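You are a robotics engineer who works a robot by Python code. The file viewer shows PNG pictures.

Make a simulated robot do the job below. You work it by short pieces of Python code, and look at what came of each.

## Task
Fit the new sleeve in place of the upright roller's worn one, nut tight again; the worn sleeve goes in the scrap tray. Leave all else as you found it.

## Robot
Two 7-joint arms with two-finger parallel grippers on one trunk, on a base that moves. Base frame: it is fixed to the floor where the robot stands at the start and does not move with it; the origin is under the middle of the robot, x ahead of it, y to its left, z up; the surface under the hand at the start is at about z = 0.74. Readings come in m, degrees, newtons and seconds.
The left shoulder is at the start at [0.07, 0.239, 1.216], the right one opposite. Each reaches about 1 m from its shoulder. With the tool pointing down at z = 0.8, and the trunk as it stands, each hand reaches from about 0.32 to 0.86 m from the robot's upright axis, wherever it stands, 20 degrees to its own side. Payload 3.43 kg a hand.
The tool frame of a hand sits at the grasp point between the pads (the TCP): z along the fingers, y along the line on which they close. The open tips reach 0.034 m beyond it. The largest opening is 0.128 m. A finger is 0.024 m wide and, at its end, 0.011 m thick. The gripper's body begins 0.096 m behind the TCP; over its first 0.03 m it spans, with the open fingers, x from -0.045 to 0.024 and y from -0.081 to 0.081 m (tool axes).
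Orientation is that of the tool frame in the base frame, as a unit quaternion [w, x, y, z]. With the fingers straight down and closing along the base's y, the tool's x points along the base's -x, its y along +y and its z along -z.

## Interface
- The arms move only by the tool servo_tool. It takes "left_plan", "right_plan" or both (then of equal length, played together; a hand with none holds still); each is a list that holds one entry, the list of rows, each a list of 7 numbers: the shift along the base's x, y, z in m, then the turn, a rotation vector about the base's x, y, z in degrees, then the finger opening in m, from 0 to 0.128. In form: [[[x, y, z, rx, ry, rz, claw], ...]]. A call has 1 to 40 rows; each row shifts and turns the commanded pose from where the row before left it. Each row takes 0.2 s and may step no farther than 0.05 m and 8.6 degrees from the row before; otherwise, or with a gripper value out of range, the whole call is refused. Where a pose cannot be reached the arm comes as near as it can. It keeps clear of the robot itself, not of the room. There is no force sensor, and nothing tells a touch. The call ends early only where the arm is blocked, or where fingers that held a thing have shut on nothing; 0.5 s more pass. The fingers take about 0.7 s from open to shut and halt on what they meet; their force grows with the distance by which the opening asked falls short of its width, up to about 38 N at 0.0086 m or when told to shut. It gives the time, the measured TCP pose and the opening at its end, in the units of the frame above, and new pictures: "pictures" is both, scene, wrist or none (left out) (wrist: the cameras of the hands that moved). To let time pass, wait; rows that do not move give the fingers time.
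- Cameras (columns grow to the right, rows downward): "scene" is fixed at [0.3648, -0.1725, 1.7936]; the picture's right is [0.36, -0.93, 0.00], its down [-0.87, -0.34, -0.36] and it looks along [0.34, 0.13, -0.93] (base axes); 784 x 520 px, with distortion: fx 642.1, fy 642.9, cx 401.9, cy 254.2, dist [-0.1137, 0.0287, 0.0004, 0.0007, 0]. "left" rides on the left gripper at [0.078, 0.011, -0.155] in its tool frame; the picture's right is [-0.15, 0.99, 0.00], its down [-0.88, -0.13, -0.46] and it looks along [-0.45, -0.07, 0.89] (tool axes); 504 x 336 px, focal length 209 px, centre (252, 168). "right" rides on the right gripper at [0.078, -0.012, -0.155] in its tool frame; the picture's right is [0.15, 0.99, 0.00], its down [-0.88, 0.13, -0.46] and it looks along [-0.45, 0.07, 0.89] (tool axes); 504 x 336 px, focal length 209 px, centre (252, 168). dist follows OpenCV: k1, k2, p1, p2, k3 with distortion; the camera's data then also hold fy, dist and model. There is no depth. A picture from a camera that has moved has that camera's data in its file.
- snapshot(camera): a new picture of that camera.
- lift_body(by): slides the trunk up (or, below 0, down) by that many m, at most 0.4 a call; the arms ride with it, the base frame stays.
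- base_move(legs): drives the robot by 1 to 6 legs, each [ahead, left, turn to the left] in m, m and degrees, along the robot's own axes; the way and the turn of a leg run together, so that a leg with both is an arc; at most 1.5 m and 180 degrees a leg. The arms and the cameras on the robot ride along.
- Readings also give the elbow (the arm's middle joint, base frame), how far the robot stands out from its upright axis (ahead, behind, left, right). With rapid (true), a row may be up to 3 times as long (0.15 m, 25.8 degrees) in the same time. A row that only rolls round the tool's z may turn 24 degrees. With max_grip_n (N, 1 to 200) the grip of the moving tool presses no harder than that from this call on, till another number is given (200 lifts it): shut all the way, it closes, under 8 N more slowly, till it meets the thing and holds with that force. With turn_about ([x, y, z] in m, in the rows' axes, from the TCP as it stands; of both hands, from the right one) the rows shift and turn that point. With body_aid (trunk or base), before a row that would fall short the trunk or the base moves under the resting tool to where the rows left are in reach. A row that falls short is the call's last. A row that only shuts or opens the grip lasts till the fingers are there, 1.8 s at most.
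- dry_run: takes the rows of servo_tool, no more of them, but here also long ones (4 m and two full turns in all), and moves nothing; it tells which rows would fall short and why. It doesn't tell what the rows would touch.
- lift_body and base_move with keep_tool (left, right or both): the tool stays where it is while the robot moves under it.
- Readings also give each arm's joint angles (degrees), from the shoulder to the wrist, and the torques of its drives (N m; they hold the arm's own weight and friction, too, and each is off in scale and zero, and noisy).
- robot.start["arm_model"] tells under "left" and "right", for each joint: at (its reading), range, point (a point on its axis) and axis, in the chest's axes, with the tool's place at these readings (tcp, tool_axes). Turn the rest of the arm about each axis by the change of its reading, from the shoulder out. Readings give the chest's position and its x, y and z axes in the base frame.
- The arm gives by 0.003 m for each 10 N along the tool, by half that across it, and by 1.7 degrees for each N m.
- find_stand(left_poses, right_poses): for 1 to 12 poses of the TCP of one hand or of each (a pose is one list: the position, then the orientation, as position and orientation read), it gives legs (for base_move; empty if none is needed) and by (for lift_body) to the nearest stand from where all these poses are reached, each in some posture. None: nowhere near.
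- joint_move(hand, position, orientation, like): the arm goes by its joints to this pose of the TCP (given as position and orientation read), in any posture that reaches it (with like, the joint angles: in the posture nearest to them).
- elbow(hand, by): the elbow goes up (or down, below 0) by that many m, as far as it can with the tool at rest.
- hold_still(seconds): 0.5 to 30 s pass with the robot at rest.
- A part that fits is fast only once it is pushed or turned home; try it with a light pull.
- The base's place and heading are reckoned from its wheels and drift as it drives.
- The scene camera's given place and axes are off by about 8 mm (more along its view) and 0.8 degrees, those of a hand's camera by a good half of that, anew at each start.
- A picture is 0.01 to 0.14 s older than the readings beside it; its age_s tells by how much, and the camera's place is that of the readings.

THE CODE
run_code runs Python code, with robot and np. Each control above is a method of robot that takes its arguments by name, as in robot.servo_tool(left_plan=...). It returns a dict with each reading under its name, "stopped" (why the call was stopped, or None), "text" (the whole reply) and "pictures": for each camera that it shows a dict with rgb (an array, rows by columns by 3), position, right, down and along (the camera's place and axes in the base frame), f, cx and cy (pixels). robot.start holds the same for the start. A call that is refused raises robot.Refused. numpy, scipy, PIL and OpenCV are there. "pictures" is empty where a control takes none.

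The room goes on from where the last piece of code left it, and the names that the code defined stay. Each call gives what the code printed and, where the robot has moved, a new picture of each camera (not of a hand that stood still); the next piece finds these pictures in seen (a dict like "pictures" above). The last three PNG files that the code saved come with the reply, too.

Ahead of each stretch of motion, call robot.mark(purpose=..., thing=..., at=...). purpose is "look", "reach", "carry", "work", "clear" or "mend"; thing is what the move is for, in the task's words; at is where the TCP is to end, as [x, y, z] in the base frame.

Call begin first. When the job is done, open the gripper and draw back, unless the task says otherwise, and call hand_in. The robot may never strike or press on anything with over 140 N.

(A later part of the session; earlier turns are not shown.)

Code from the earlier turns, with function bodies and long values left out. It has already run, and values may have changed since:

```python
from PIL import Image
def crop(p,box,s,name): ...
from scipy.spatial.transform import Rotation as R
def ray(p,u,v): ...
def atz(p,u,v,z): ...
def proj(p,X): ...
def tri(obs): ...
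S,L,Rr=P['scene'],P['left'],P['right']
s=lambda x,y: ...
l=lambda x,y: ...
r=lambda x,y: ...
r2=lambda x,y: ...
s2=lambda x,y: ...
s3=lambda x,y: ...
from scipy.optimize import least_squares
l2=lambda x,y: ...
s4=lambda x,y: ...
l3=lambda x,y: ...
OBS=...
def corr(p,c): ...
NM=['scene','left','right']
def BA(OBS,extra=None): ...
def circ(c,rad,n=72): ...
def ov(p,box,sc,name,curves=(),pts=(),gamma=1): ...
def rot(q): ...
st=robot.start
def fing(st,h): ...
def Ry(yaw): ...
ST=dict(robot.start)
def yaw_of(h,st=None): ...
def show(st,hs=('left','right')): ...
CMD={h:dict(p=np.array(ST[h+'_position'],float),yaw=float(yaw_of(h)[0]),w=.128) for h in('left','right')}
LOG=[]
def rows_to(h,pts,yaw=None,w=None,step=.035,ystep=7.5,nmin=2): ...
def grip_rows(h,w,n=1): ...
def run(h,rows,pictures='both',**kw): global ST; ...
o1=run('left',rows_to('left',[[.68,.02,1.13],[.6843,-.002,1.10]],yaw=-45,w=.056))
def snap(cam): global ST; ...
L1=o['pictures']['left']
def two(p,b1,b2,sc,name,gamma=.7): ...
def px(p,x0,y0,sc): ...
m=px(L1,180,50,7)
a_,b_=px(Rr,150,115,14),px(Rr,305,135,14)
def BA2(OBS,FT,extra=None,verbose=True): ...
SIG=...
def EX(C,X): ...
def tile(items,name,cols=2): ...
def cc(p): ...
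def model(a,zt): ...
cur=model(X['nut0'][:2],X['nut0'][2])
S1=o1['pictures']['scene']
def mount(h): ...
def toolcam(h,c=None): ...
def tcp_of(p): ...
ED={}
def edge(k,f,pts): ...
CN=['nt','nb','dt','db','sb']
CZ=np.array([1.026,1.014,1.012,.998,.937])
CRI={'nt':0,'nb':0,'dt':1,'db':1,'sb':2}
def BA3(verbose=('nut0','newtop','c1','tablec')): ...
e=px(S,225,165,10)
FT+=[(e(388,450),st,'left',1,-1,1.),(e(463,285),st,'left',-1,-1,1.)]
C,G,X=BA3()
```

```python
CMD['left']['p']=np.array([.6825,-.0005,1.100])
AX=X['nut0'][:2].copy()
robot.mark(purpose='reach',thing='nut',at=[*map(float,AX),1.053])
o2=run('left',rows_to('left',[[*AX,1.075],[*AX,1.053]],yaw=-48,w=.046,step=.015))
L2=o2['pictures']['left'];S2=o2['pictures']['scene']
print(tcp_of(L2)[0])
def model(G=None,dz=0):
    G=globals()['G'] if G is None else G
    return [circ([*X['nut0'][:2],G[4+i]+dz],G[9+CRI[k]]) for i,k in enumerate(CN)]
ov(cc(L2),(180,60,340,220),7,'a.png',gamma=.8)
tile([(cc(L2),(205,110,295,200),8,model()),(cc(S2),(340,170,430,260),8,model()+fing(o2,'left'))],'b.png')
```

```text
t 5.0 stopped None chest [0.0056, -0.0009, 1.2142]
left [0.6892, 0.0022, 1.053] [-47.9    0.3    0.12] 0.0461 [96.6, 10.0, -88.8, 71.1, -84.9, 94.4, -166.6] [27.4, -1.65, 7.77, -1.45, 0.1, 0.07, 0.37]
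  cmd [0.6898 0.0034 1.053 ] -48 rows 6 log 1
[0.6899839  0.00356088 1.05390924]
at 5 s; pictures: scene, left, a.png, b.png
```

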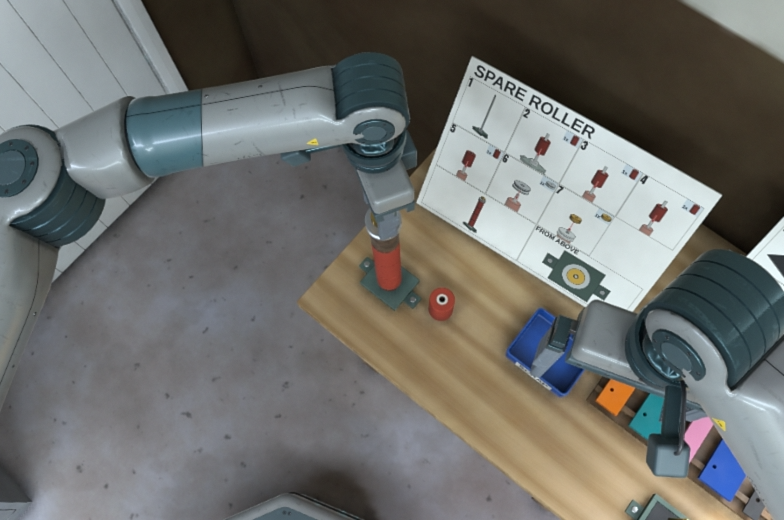

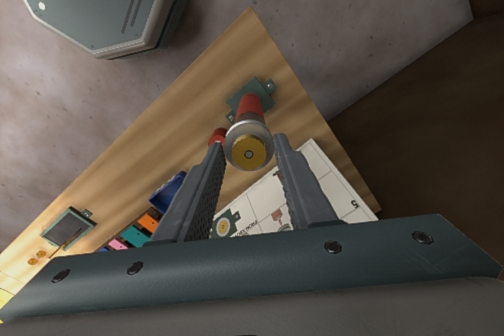

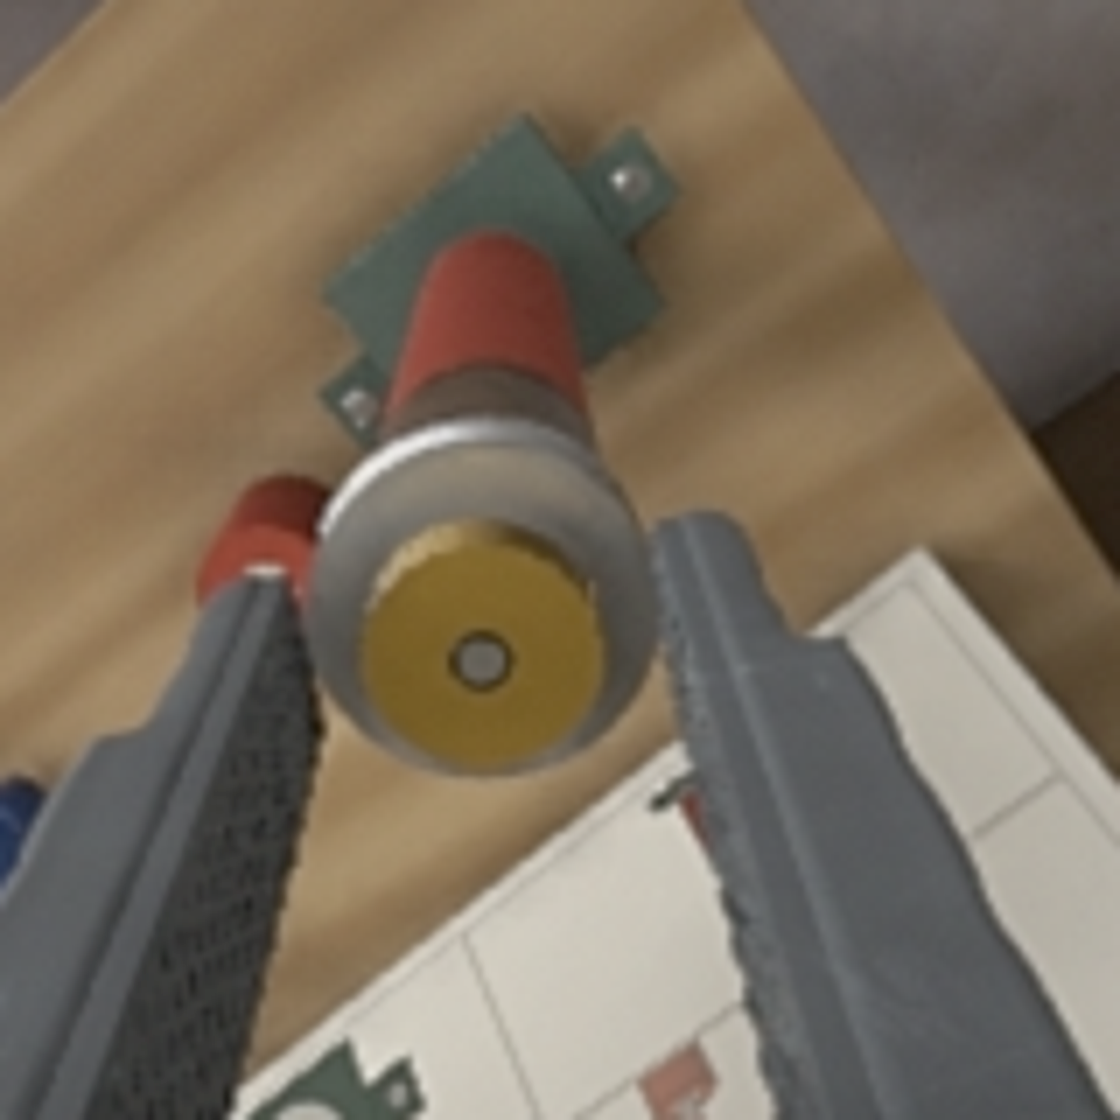

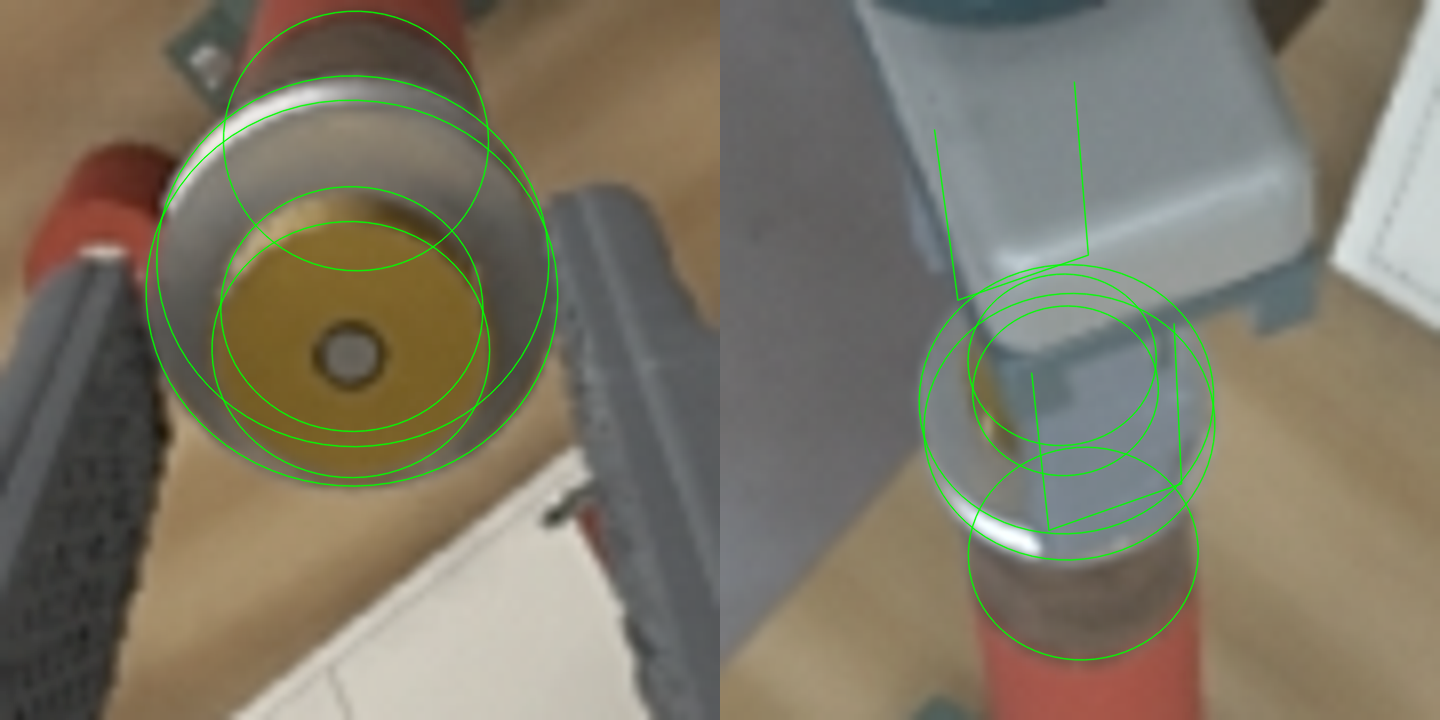

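```python
m=px(L2,180,60,7)
print('nut in tool',atz(toolcam('left'),*m(481,660)[1:],1.0535-1.030))
OBS['nut0'].append(m(481,660));OBS['boltR'].append(m(360,406));OBS['boltL'].append(m(631,181));OBS['c1'].append(m(323,292));OBS['c2'].append(m(526,113));OBS['sheetL'].append(m(922,546))
robot.mark(purpose='reach',thing='nut',at=[*map(float,AX),1.0515])
rows=rows_to('left',[[*AX,1.0515]],nmin=1)+grip_rows('left',0.)
o3=run('left',rows)
L3=o3['pictures']['left'];S3=o3['pictures']['scene']
print(tcp_of(L3)[0])
ov(cc(L3),(180,60,340,220),7,'a.png',gamma=.8)
tile([(cc(L3),(205,110,295,200),8,model()),(cc(S3),(340,170,430,260),8)],'b.png')
```

```text
nut in tool [ 0.00000425 -0.00035039  0.0235    ]
t 5.7 stopped None chest [0.0055, -0.0008, 1.2142]
left [0.6909, 0.0022, 1.0517] [-47.9    0.26   0.01] 0.0298 [96.5, 10.0, -88.8, 71.2, -84.9, 94.2, -166.4] [27.02, -0.6, 6.26, -1.2, 0.34, 0.48, 0.12]
  cmd [0.6898 0.0034 1.0515] -48 rows 2 log 2
[0.6884923  0.00245605 1.05222349]
at 6 s; pictures: scene, left, a.png, b.png
```

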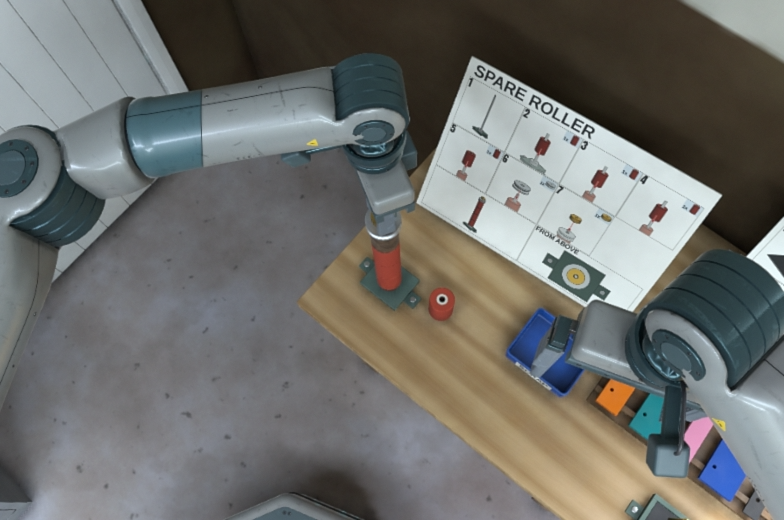

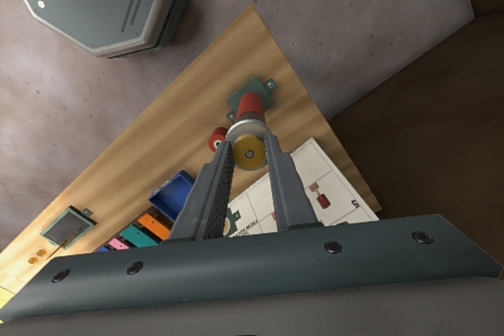

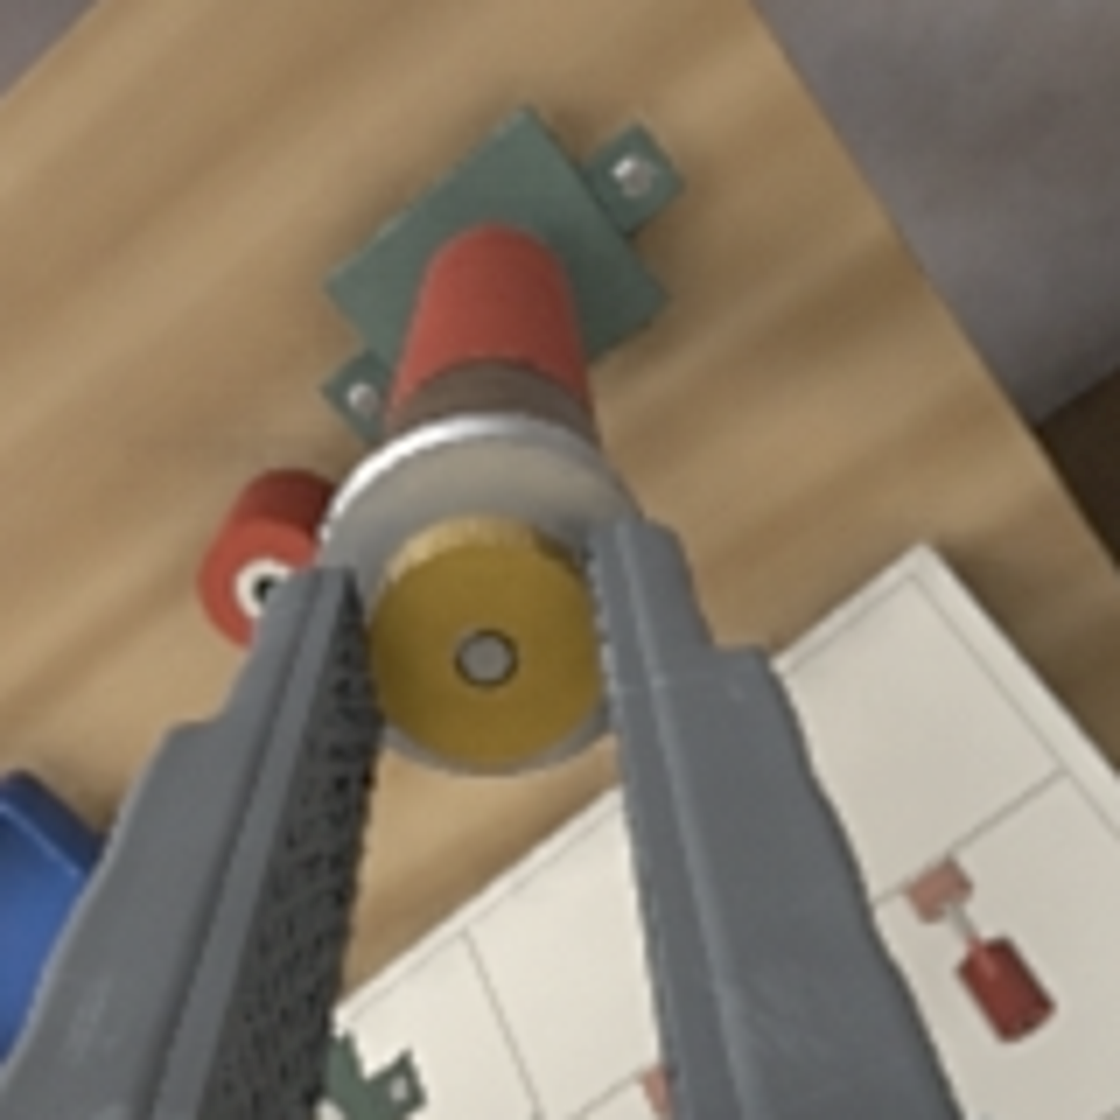

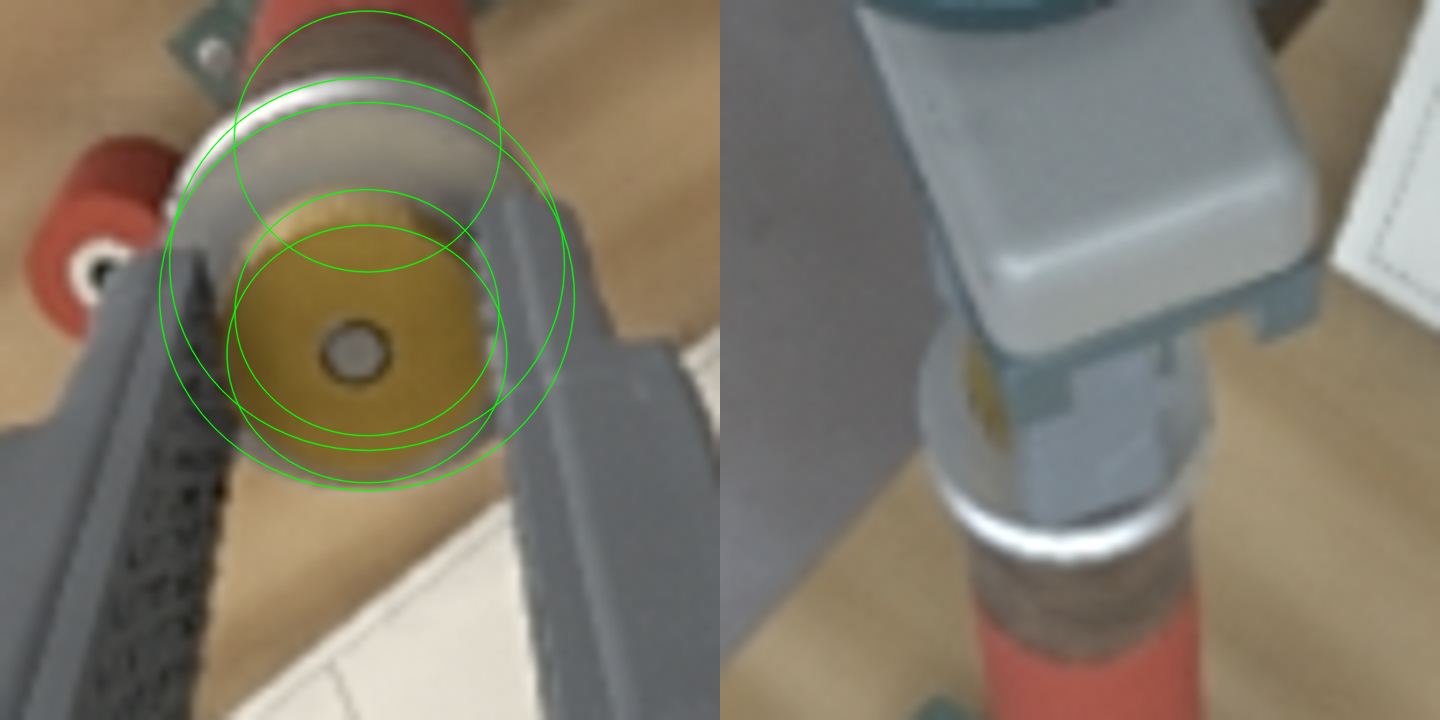

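```python
robot.mark(purpose='work',thing='nut',at=[*map(float,AX),1.0545])
o4=run('left',rows_to('left',[[*AX,1.052]],yaw=-8,ystep=8.4),pictures='wrist')
if abs(o4['left_joint torques'][6])<.7 and not o4['stopped']:
    sv=dict(CMD['left'])
    try: o5=run('left',rows_to('left',[[*AX,1.0545]],yaw=282,ystep=20))
    except robot.Refused as e_:
        print(e_); CMD['left']=sv
    L5=ST['pictures']['left']
    ov(L5,(180,60,340,220),7,'a.png',gamma=.8)
    tile([(L3,(220,120,280,180),10),(o4['pictures']['left'],(220,120,280,180),10),(L5,(220,120,280,180),10)],'b.png',3)
    print(tcp_of(L5)[0])
```

```text
t 7.6 stopped None chest [0.0049, -0.0021, 1.2167]
left [0.6877, -0.0008, 1.0522] [-8.49  0.22 -0.13] 0.0289 [97.3, 10.1, -90.6, 71.3, -83.3, 92.8, -127.1] [29.07, 1.61, 6.92, -2.97, -0.92, 0.3, 0.49]
  cmd [0.6898 0.0034 1.052 ] -8 rows 7 log 3
t 11.5 stopped None chest [0.0052, -0.002, 1.2156]
left [0.6908, 0.0022, 1.0535] [-78.39  -0.02   0.16] 0.0289 [106.8, 8.9, -107.5, 71.8, -69.9, 81.4, 160.6] [31.37, 1.04, 8.31, -3.93, 0.62, 0.55, 0.4]
  cmd [0.6898 0.0034 1.0545] 282 rows 17 log 4
[0.68855133 0.00271119 1.05405312]
at 11 s; pictures: scene, left, a.png, b.png
```

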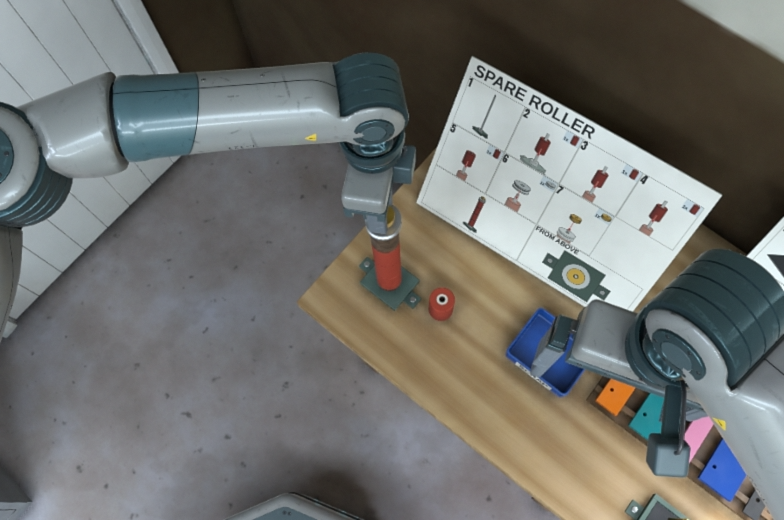

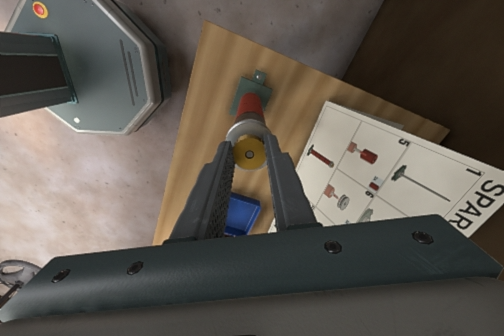

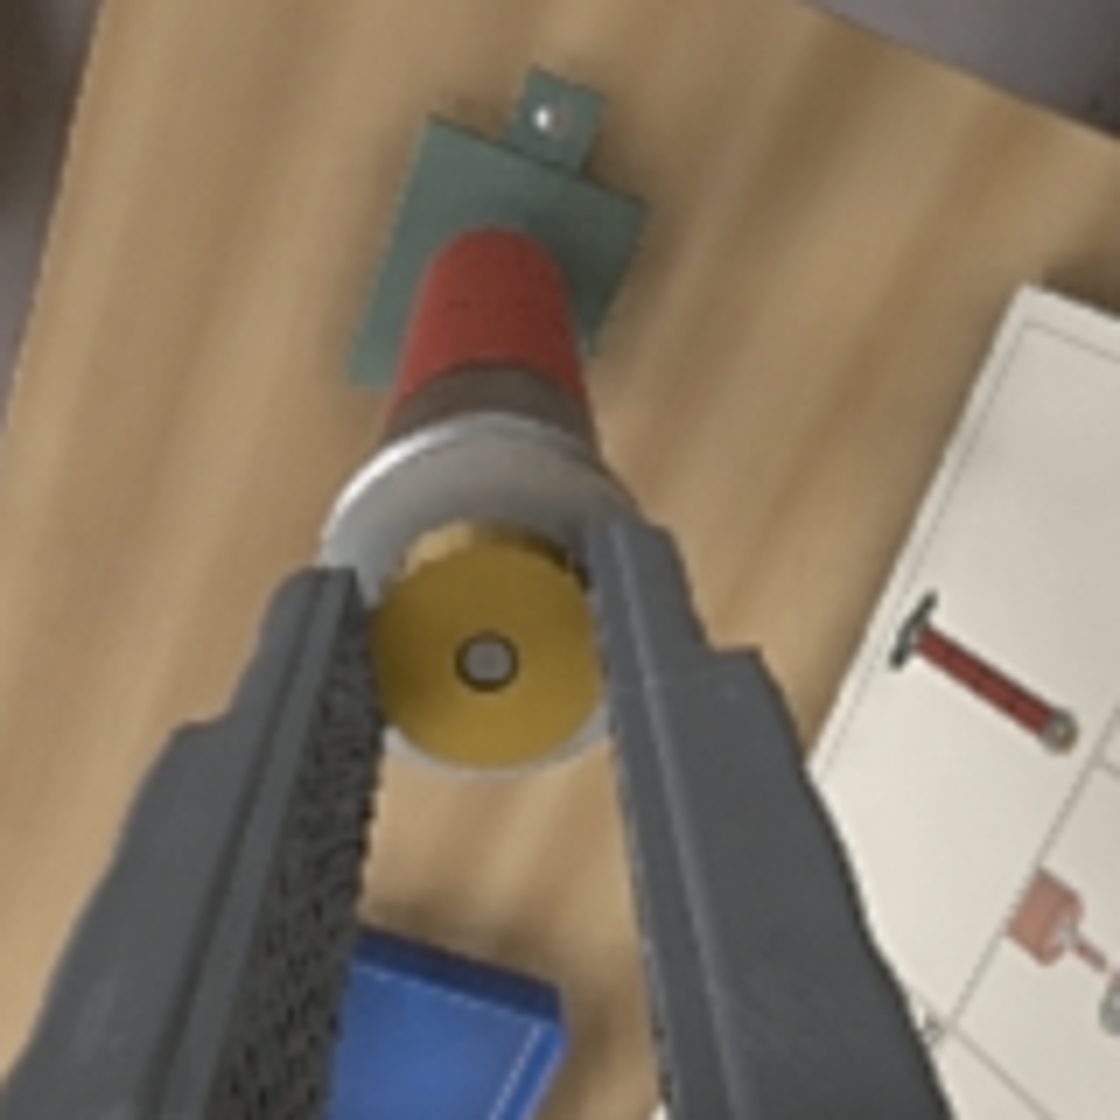

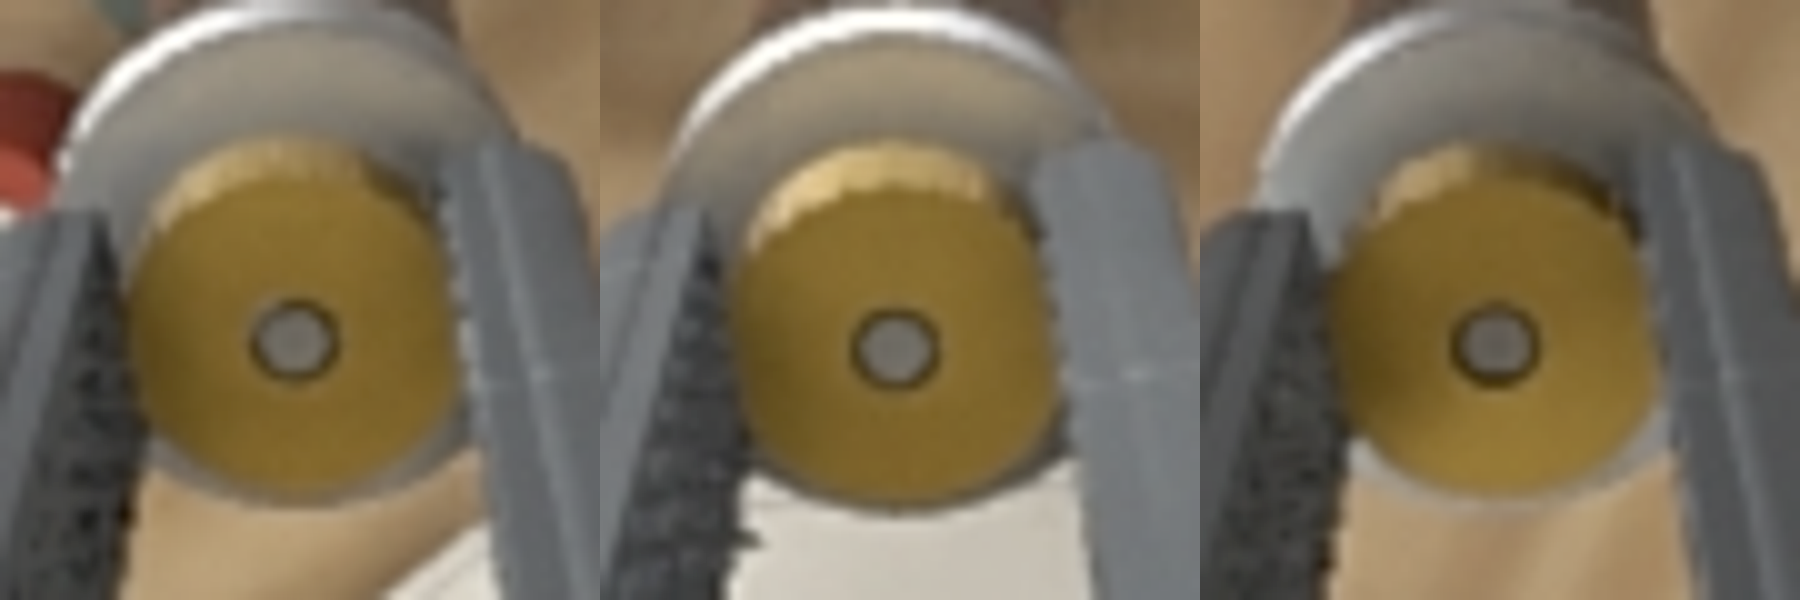

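```python
def unscrew(z0,z1):
    robot.mark(purpose='work',thing='nut',at=[*map(float,AX),z1])
    rows=grip_rows('left',.042)+rows_to('left',[[*AX,z0]],yaw=-46,ystep=23.5)+grip_rows('left',0.)
    a=run('left',rows,pictures='wrist')
    if a['stopped']: return a,a
    b=run('left',rows_to('left',[[*AX,z1]],yaw=282,ystep=22))
    return a,b
o6,o7=unscrew(1.0527,1.056)
tile([(q['pictures']['left'],(215,110,285,180),9) for q in(o3,o6,o5,o7)],'a.png',2)
tile([(q['pictures']['scene'],(350,185,420,255),9) for q in(o5,o7)],'b.png',2)
```

```text
t 16.3 stopped None chest [0.0062, -0.0019, 1.2181]
left [0.6886, 0.0009, 1.0542] [-46.31   0.     0.  ] 0.0305 [96.1, 10.3, -88.2, 71.4, -85.2, 94.4, -164.8] [27.76, 0.77, 7.47, -1.34, -0.13, 0.49, 0.44]
  cmd [0.6898 0.0034 1.0527] -46 rows 19 log 5
t 20.4 stopped None chest [0.0069, -0.0024, 1.2154]
left [0.691, 0.0005, 1.0549] [-78.39  -0.59   0.18] 0.0285 [106.7, 9.1, -106.9, 71.8, -70.0, 81.4, 160.5] [29.14, 3.04, 6.05, -2.96, 0.28, 1.98, 0.51]
  cmd [0.6898 0.0034 1.056 ] 282 rows 18 log 6
at 20 s; pictures: scene, a.png, b.png
```

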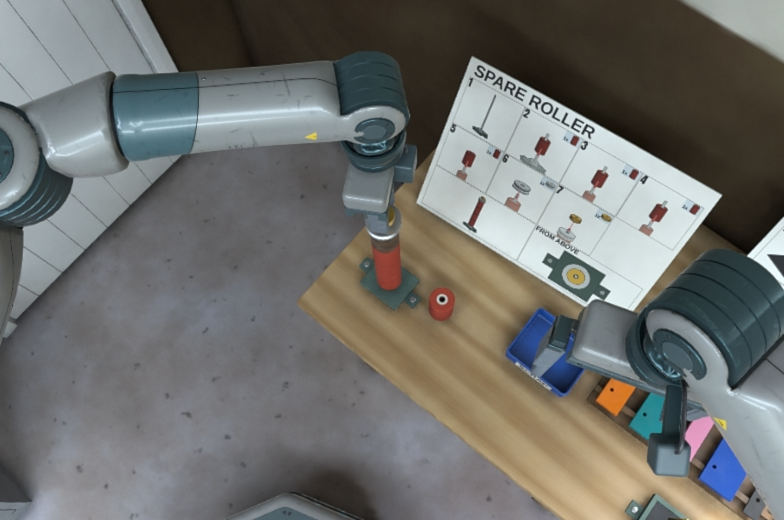

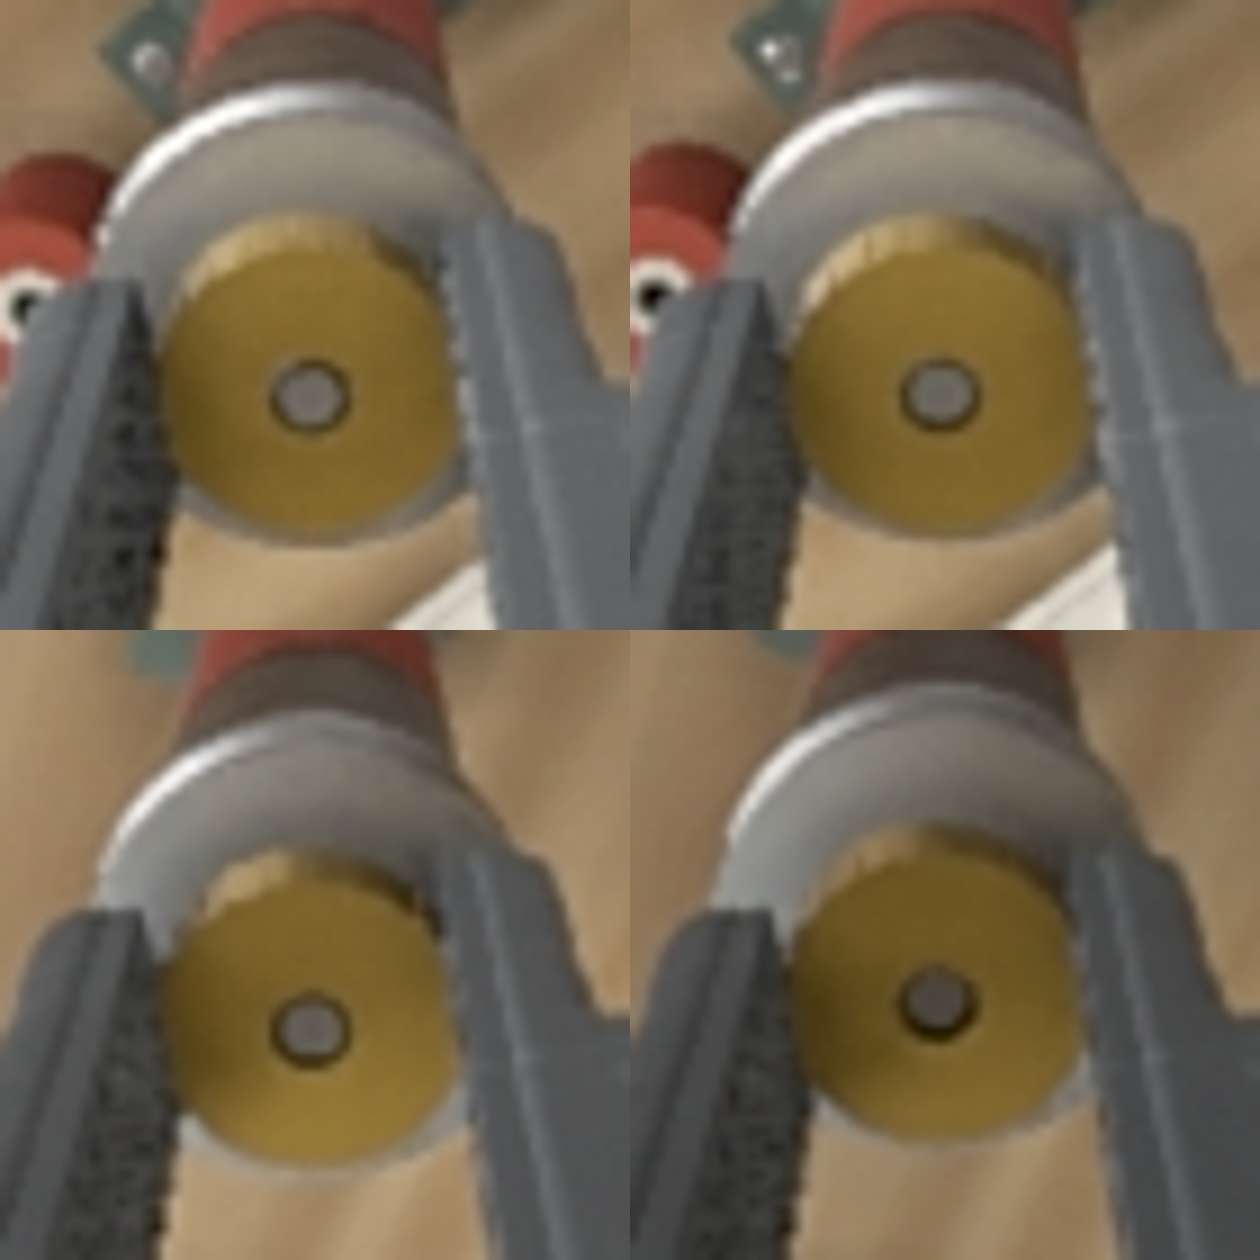

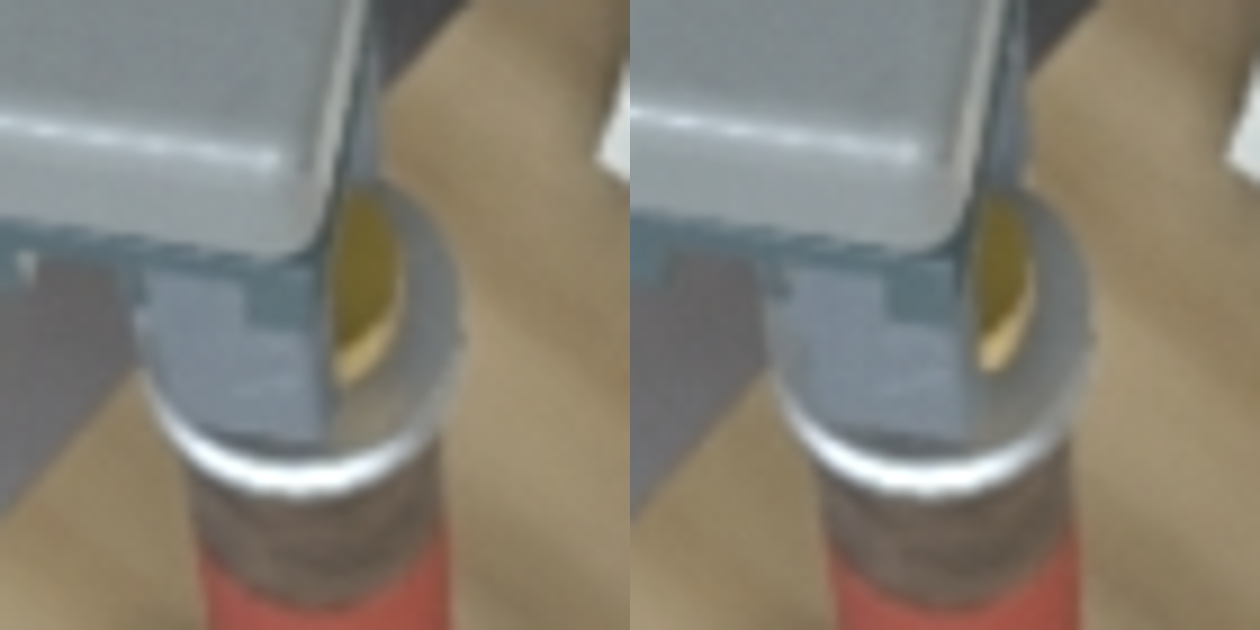

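```python
from scipy.ndimage import map_coordinates, gaussian_filter
import matplotlib; matplotlib.use('Agg'); import matplotlib.pyplot as plt
fig,axs=plt.subplots(2,1,figsize=(16,10))
for q,n in((o3,'o3'),(o6,'o6'),(o5,'o5'),(o7,'o7')):
    im=q['pictures']['left']['rgb'].astype(float); v=np.arange(110,176,.1)
    for ch,ax_ in((0,axs[0]),(2,axs[1])): ax_.plot(v,np.mean([map_coordinates(im[...,ch],[v,0*v+u],order=3) for u in(253,254,255)],0),label=n); ax_.legend(); ax_.set_xticks(range(110,176,2)); ax_.grid(True)
plt.tight_layout();plt.savefig('a.png')
tile([(q['pictures']['left'],(242,140,268,166),16) for q in(o2,o3,o4,o5,o6,o7)],'b.png',3)
for q in LOG: print(q['left_position'],tcp_of(q['pictures']['left'])[0].round(4),q['robot x, y, heading'],q['chest position'])
```

```text
Traceback (most recent call last):
  File "code16", line 3, in <module>
    import matplotlib; matplotlib.use('Agg'); import matplotlib.pyplot as plt
    ^^^^^^^^^^^^^^^^^
ModuleNotFoundError: No module named 'matplotlib'
at 20 s; pictures: none, as the robot has not moved
```

```python
from scipy.ndimage import map_coordinates, gaussian_filter
from scipy.signal import find_peaks
def prof(q):
    im=q['pictures']['left']['rgb'].astype(float); v=np.arange(108,176,.05)
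    g=lambda a:np.mean([map_coordinates(a,[v,0*v+u],order=3) for u in(248.5,249.5,250.5)],0)
    for nm,a in(('lum',im.mean(2)),('R-B',im[...,0]-im[...,2])):
        d=np.gradient(g(a),v); i,_=find_peaks(abs(d),height=8); print('  ',nm,[(round(float(v[j]),2),int(d[j])) for j in i])
for q,n in((o3,'o3'),(o6,'o6'),(o5,'o5'),(o7,'o7')): print(n); prof(q)
tile([(q['pictures']['left'],(236,140,262,166),16) for q in(o2,o3,o4,o5,o6,o7)],'b.png',3)
for q in LOG: print(q['left_position'],tcp_of(q['pictures']['left'])[0].round(4),q['robot x, y, heading'],q['chest position'])
```

```text
o3
   lum [(110.45, -15), (118.9, 54), (121.45, -47), (122.8, 14), (137.3, -13), (149.4, -41), (150.75, 37), (156.4, -46), (157.75, 29), (170.45, 59), (171.8, -12)]
   R-B [(110.65, -20), (121.9, 8), (133.45, 19), (149.8, -22), (157.45, 22), (168.4, -16), (171.0, 11)]
o6
   lum [(110.35, -12), (118.75, 51), (121.35, -48), (122.7, 27), (149.35, -31), (150.65, 37), (156.15, -38), (157.6, 44), (169.6, 38)]
   R-B [(110.55, -18), (118.7, -8), (121.75, 10), (133.4, 16), (149.6, -23), (157.15, 20), (168.1, -12)]
o5
   lum [(110.75, -13), (112.55, 9), (118.45, 42), (119.9, -8), (133.6, -9), (137.55, 8), (149.6, -19), (151.5, 25), (155.2, 11), (156.55, -46), (158.45, 55), (159.8, -10), (169.4, 21)]
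   R-B [(111.1, -15), (133.7, 13), (137.35, 9), (150.3, -20), (157.9, 25), (168.85, -21), (171.5, 10)]
o7
   lum [(109.6, 9), (115.4, 41), (116.8, -15), (118.9, 10), (130.75, -17), (134.5, 8), (146.65, -10), (153.45, -35), (155.3, 45), (156.85, -8), (166.4, 11)]
   R-B [(131.45, 11), (147.2, -16), (154.75, 21), (165.85, -14)]
[0.6828, -0.0002, 1.0997] [ 0.6822 -0.0008  1.1002] [0.0003, -0.0001, -0.0] [0.0055, -0.0009, 1.2142]
[0.6892, 0.0022, 1.053] [0.69   0.0036 1.0539] [0.0003, -0.0001, -0.0] [0.0056, -0.0009, 1.2142]
[0.6909, 0.0022, 1.0517] [0.6885 0.0025 1.0522] [0.0003, -0.0001, -0.0] [0.0055, -0.0008, 1.2142]
[0.6877, -0.0008, 1.0522] [0.6873 0.0006 1.052 ] [0.0003, -0.0001, -0.0] [0.0049, -0.0021, 1.2167]
[0.6908, 0.0022, 1.0535] [0.6886 0.0027 1.0541] [0.0002, -0.0001, -0.0] [0.0052, -0.002, 1.2156]
[0.6886, 0.0009, 1.0542] [0.6895 0.0012 1.0547] [0.0003, -0.0001, -0.0] [0.0062, -0.0019, 1.2181]
[0.691, 0.0005, 1.0549] [0.6904 0.0012 1.0567] [0.0003, -0.0001, -0.0] [0.0069, -0.0024, 1.2154]
at 20 s; pictures: b.png
```

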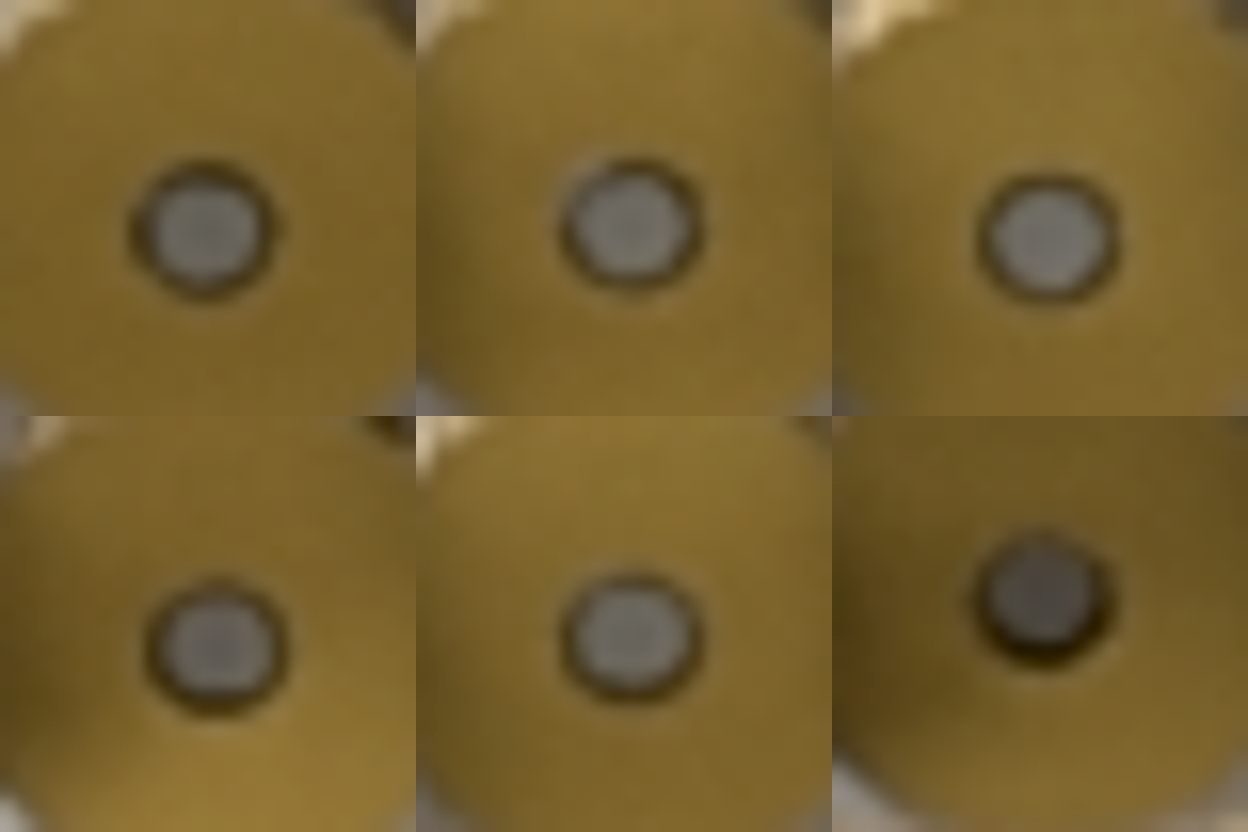

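```python
o8,o9=unscrew(1.0535,1.0585)
tile([(q['pictures']['left'],(215,110,285,180),9) for q in(o6,o8,o7,o9)],'a.png',2)
tile([(q['pictures']['scene'],(350,185,420,255),9) for q in(o7,o9)],'b.png',2)
for q in(o8,o9): print(tcp_of(q['pictures']['left'])[0].round(4)); prof(q)
```

```text
t 25.1 stopped None chest [0.0046, -0.0012, 1.2161]
left [0.6889, 0.002, 1.0547] [-46.31   0.21  -0.09] 0.0305 [96.3, 10.0, -88.3, 71.2, -85.2, 94.6, -164.8] [27.13, -0.98, 8.63, -1.38, 0.17, -0.05, 0.3]
  cmd [0.6898 0.0034 1.0535] -46 rows 19 log 7
t 29.3 stopped None chest [0.0068, -0.0025, 1.2135]
left [0.691, 0.0018, 1.0561] [-78.56  -0.19   0.31] 0.0287 [106.4, 9.1, -106.2, 71.8, -70.7, 82.2, 160.7] [32.51, 2.04, 9.23, -3.14, 0.62, 1.11, 0.39]
  cmd [0.6898 0.0034 1.0585] 282 rows 18 log 8
[0.688  0.0029 1.0551]
   lum [(110.65, -9), (119.2, 53), (121.6, -36), (123.7, 10), (138.15, -11), (150.35, -20), (151.7, 10), (156.5, -45), (158.45, 49), (170.45, 52), (171.8, -10)]
   R-B [(110.9, -17), (118.9, -8), (134.05, 19), (150.5, -23), (158.1, 21), (168.8, -10)]
[0.6907 0.0019 1.0559]
   lum [(108.65, -13), (110.5, 8), (116.35, 43), (117.75, -19), (119.75, 13), (131.95, -15), (148.55, -25), (154.25, -20), (156.4, 53), (167.6, 14)]
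   R-B [(108.85, -15), (132.2, 11), (135.35, 8), (148.6, -20), (155.65, 29), (167.5, -8)]
at 29 s; pictures: scene, a.png, b.png
```

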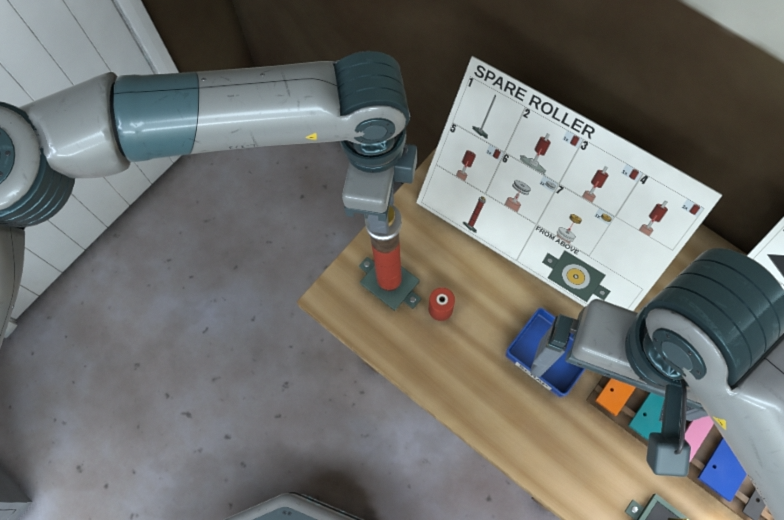

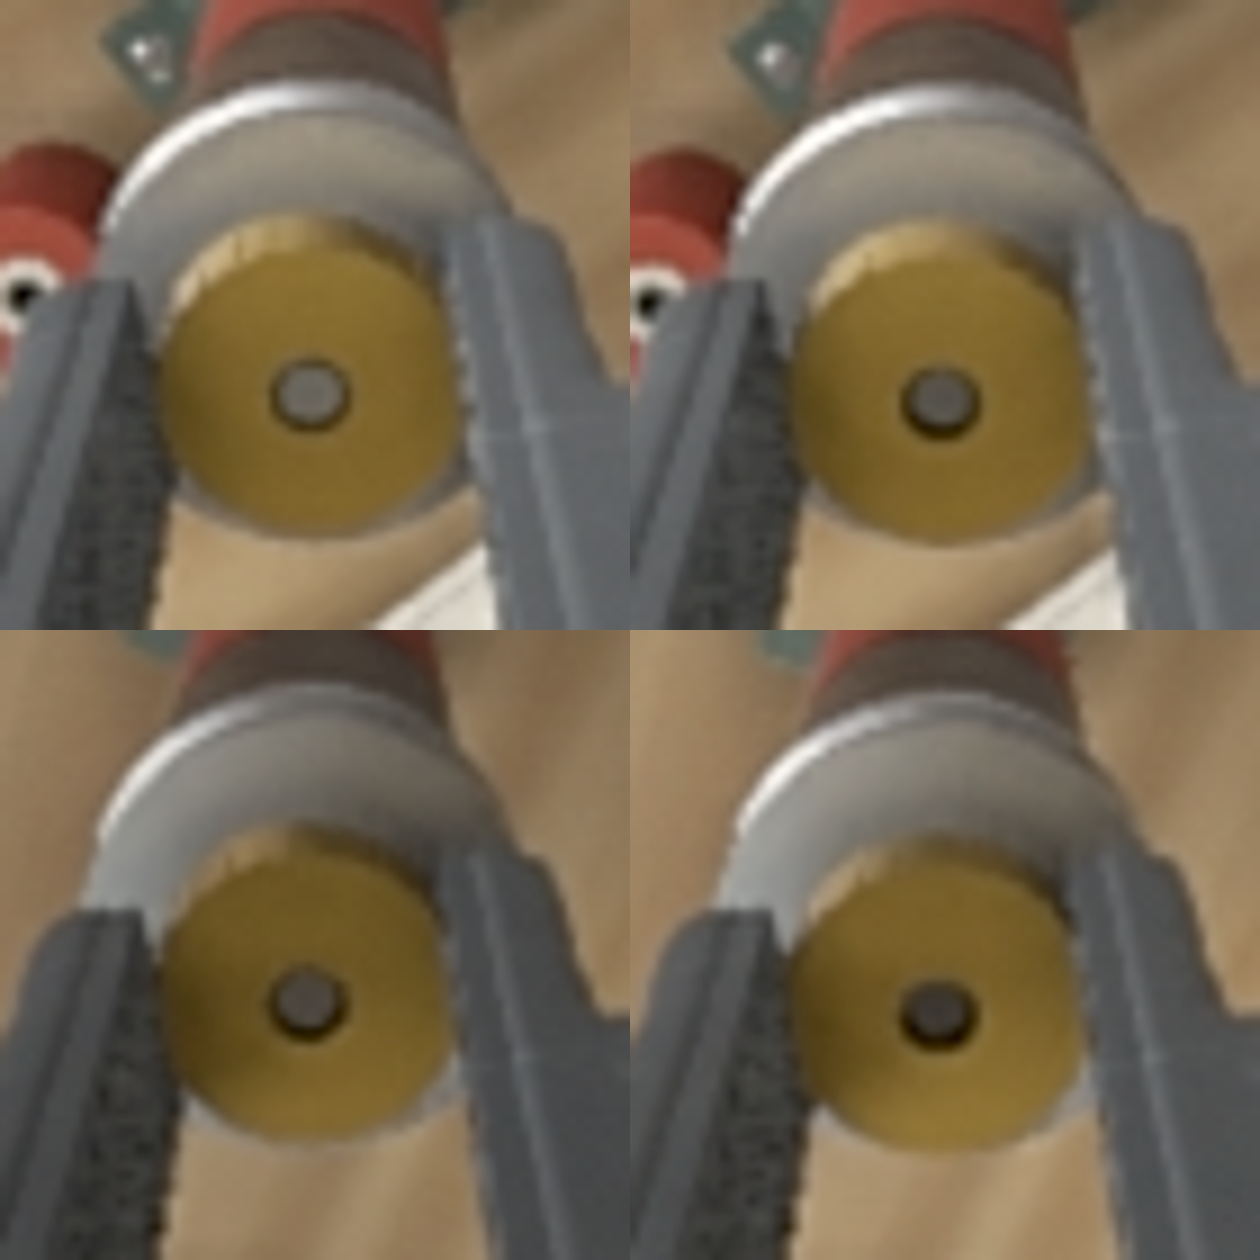

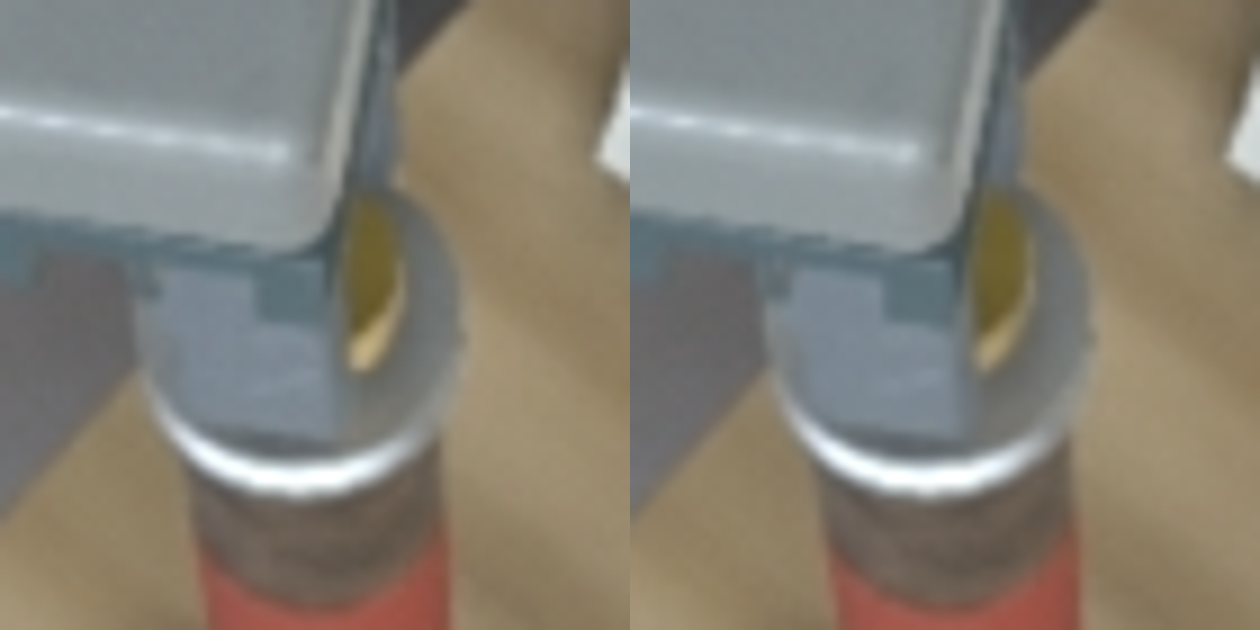

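```python
o10,o11=unscrew(1.0543,1.0595)
tile([(q['pictures']['left'],(215,110,285,180),9) for q in(o8,o10,o9,o11)],'a.png',2)
tile([(q['pictures']['scene'],(350,185,420,255),9) for q in(o9,o11)],'b.png',2)
for q in(o10,o11): print(tcp_of(q['pictures']['left'])[0].round(4)); prof(q)
```

```text
t 34.0 stopped None chest [0.0045, -0.0015, 1.2139]
left [0.6878, 0.0017, 1.0549] [-46.52   0.06  -0.15] 0.0305 [96.7, 10.1, -88.9, 71.2, -84.5, 94.2, -165.1] [27.87, -0.36, 8.31, -0.99, 0.03, 0.47, 0.45]
  cmd [0.6898 0.0034 1.0543] -46 rows 19 log 9
t 38.3 stopped None chest [0.0072, -0.0029, 1.2157]
left [0.6907, 0.0005, 1.0555] [-78.23  -0.34   0.13] 0.0291 [106.4, 9.2, -106.2, 71.9, -70.6, 82.1, 161.0] [31.61, 3.21, 8.54, -3.52, 0.67, 2.0, 0.4]
  cmd [0.6898 0.0034 1.0595] 282 rows 18 log 10
[0.6883 0.0024 1.0541]
   lum [(110.55, -18), (119.0, 51), (121.45, -49), (122.85, 10), (150.55, -33), (156.5, -22), (158.7, 30), (170.4, 39)]
   R-B [(110.65, -17), (134.25, 17), (150.6, -22), (156.55, 10), (158.55, 21)]
[0.6914 0.0005 1.0561]
   lum [(108.2, -10), (109.6, 13), (115.45, 40), (116.9, -9), (118.9, 10), (131.55, -11), (148.5, -32), (153.65, -11), (156.4, 45), (168.0, 12)]
   R-B [(108.2, -14), (132.2, 12), (148.65, -20), (153.35, 8), (155.65, 27), (167.85, -8)]
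at 38 s; pictures: scene, a.png, b.png
```

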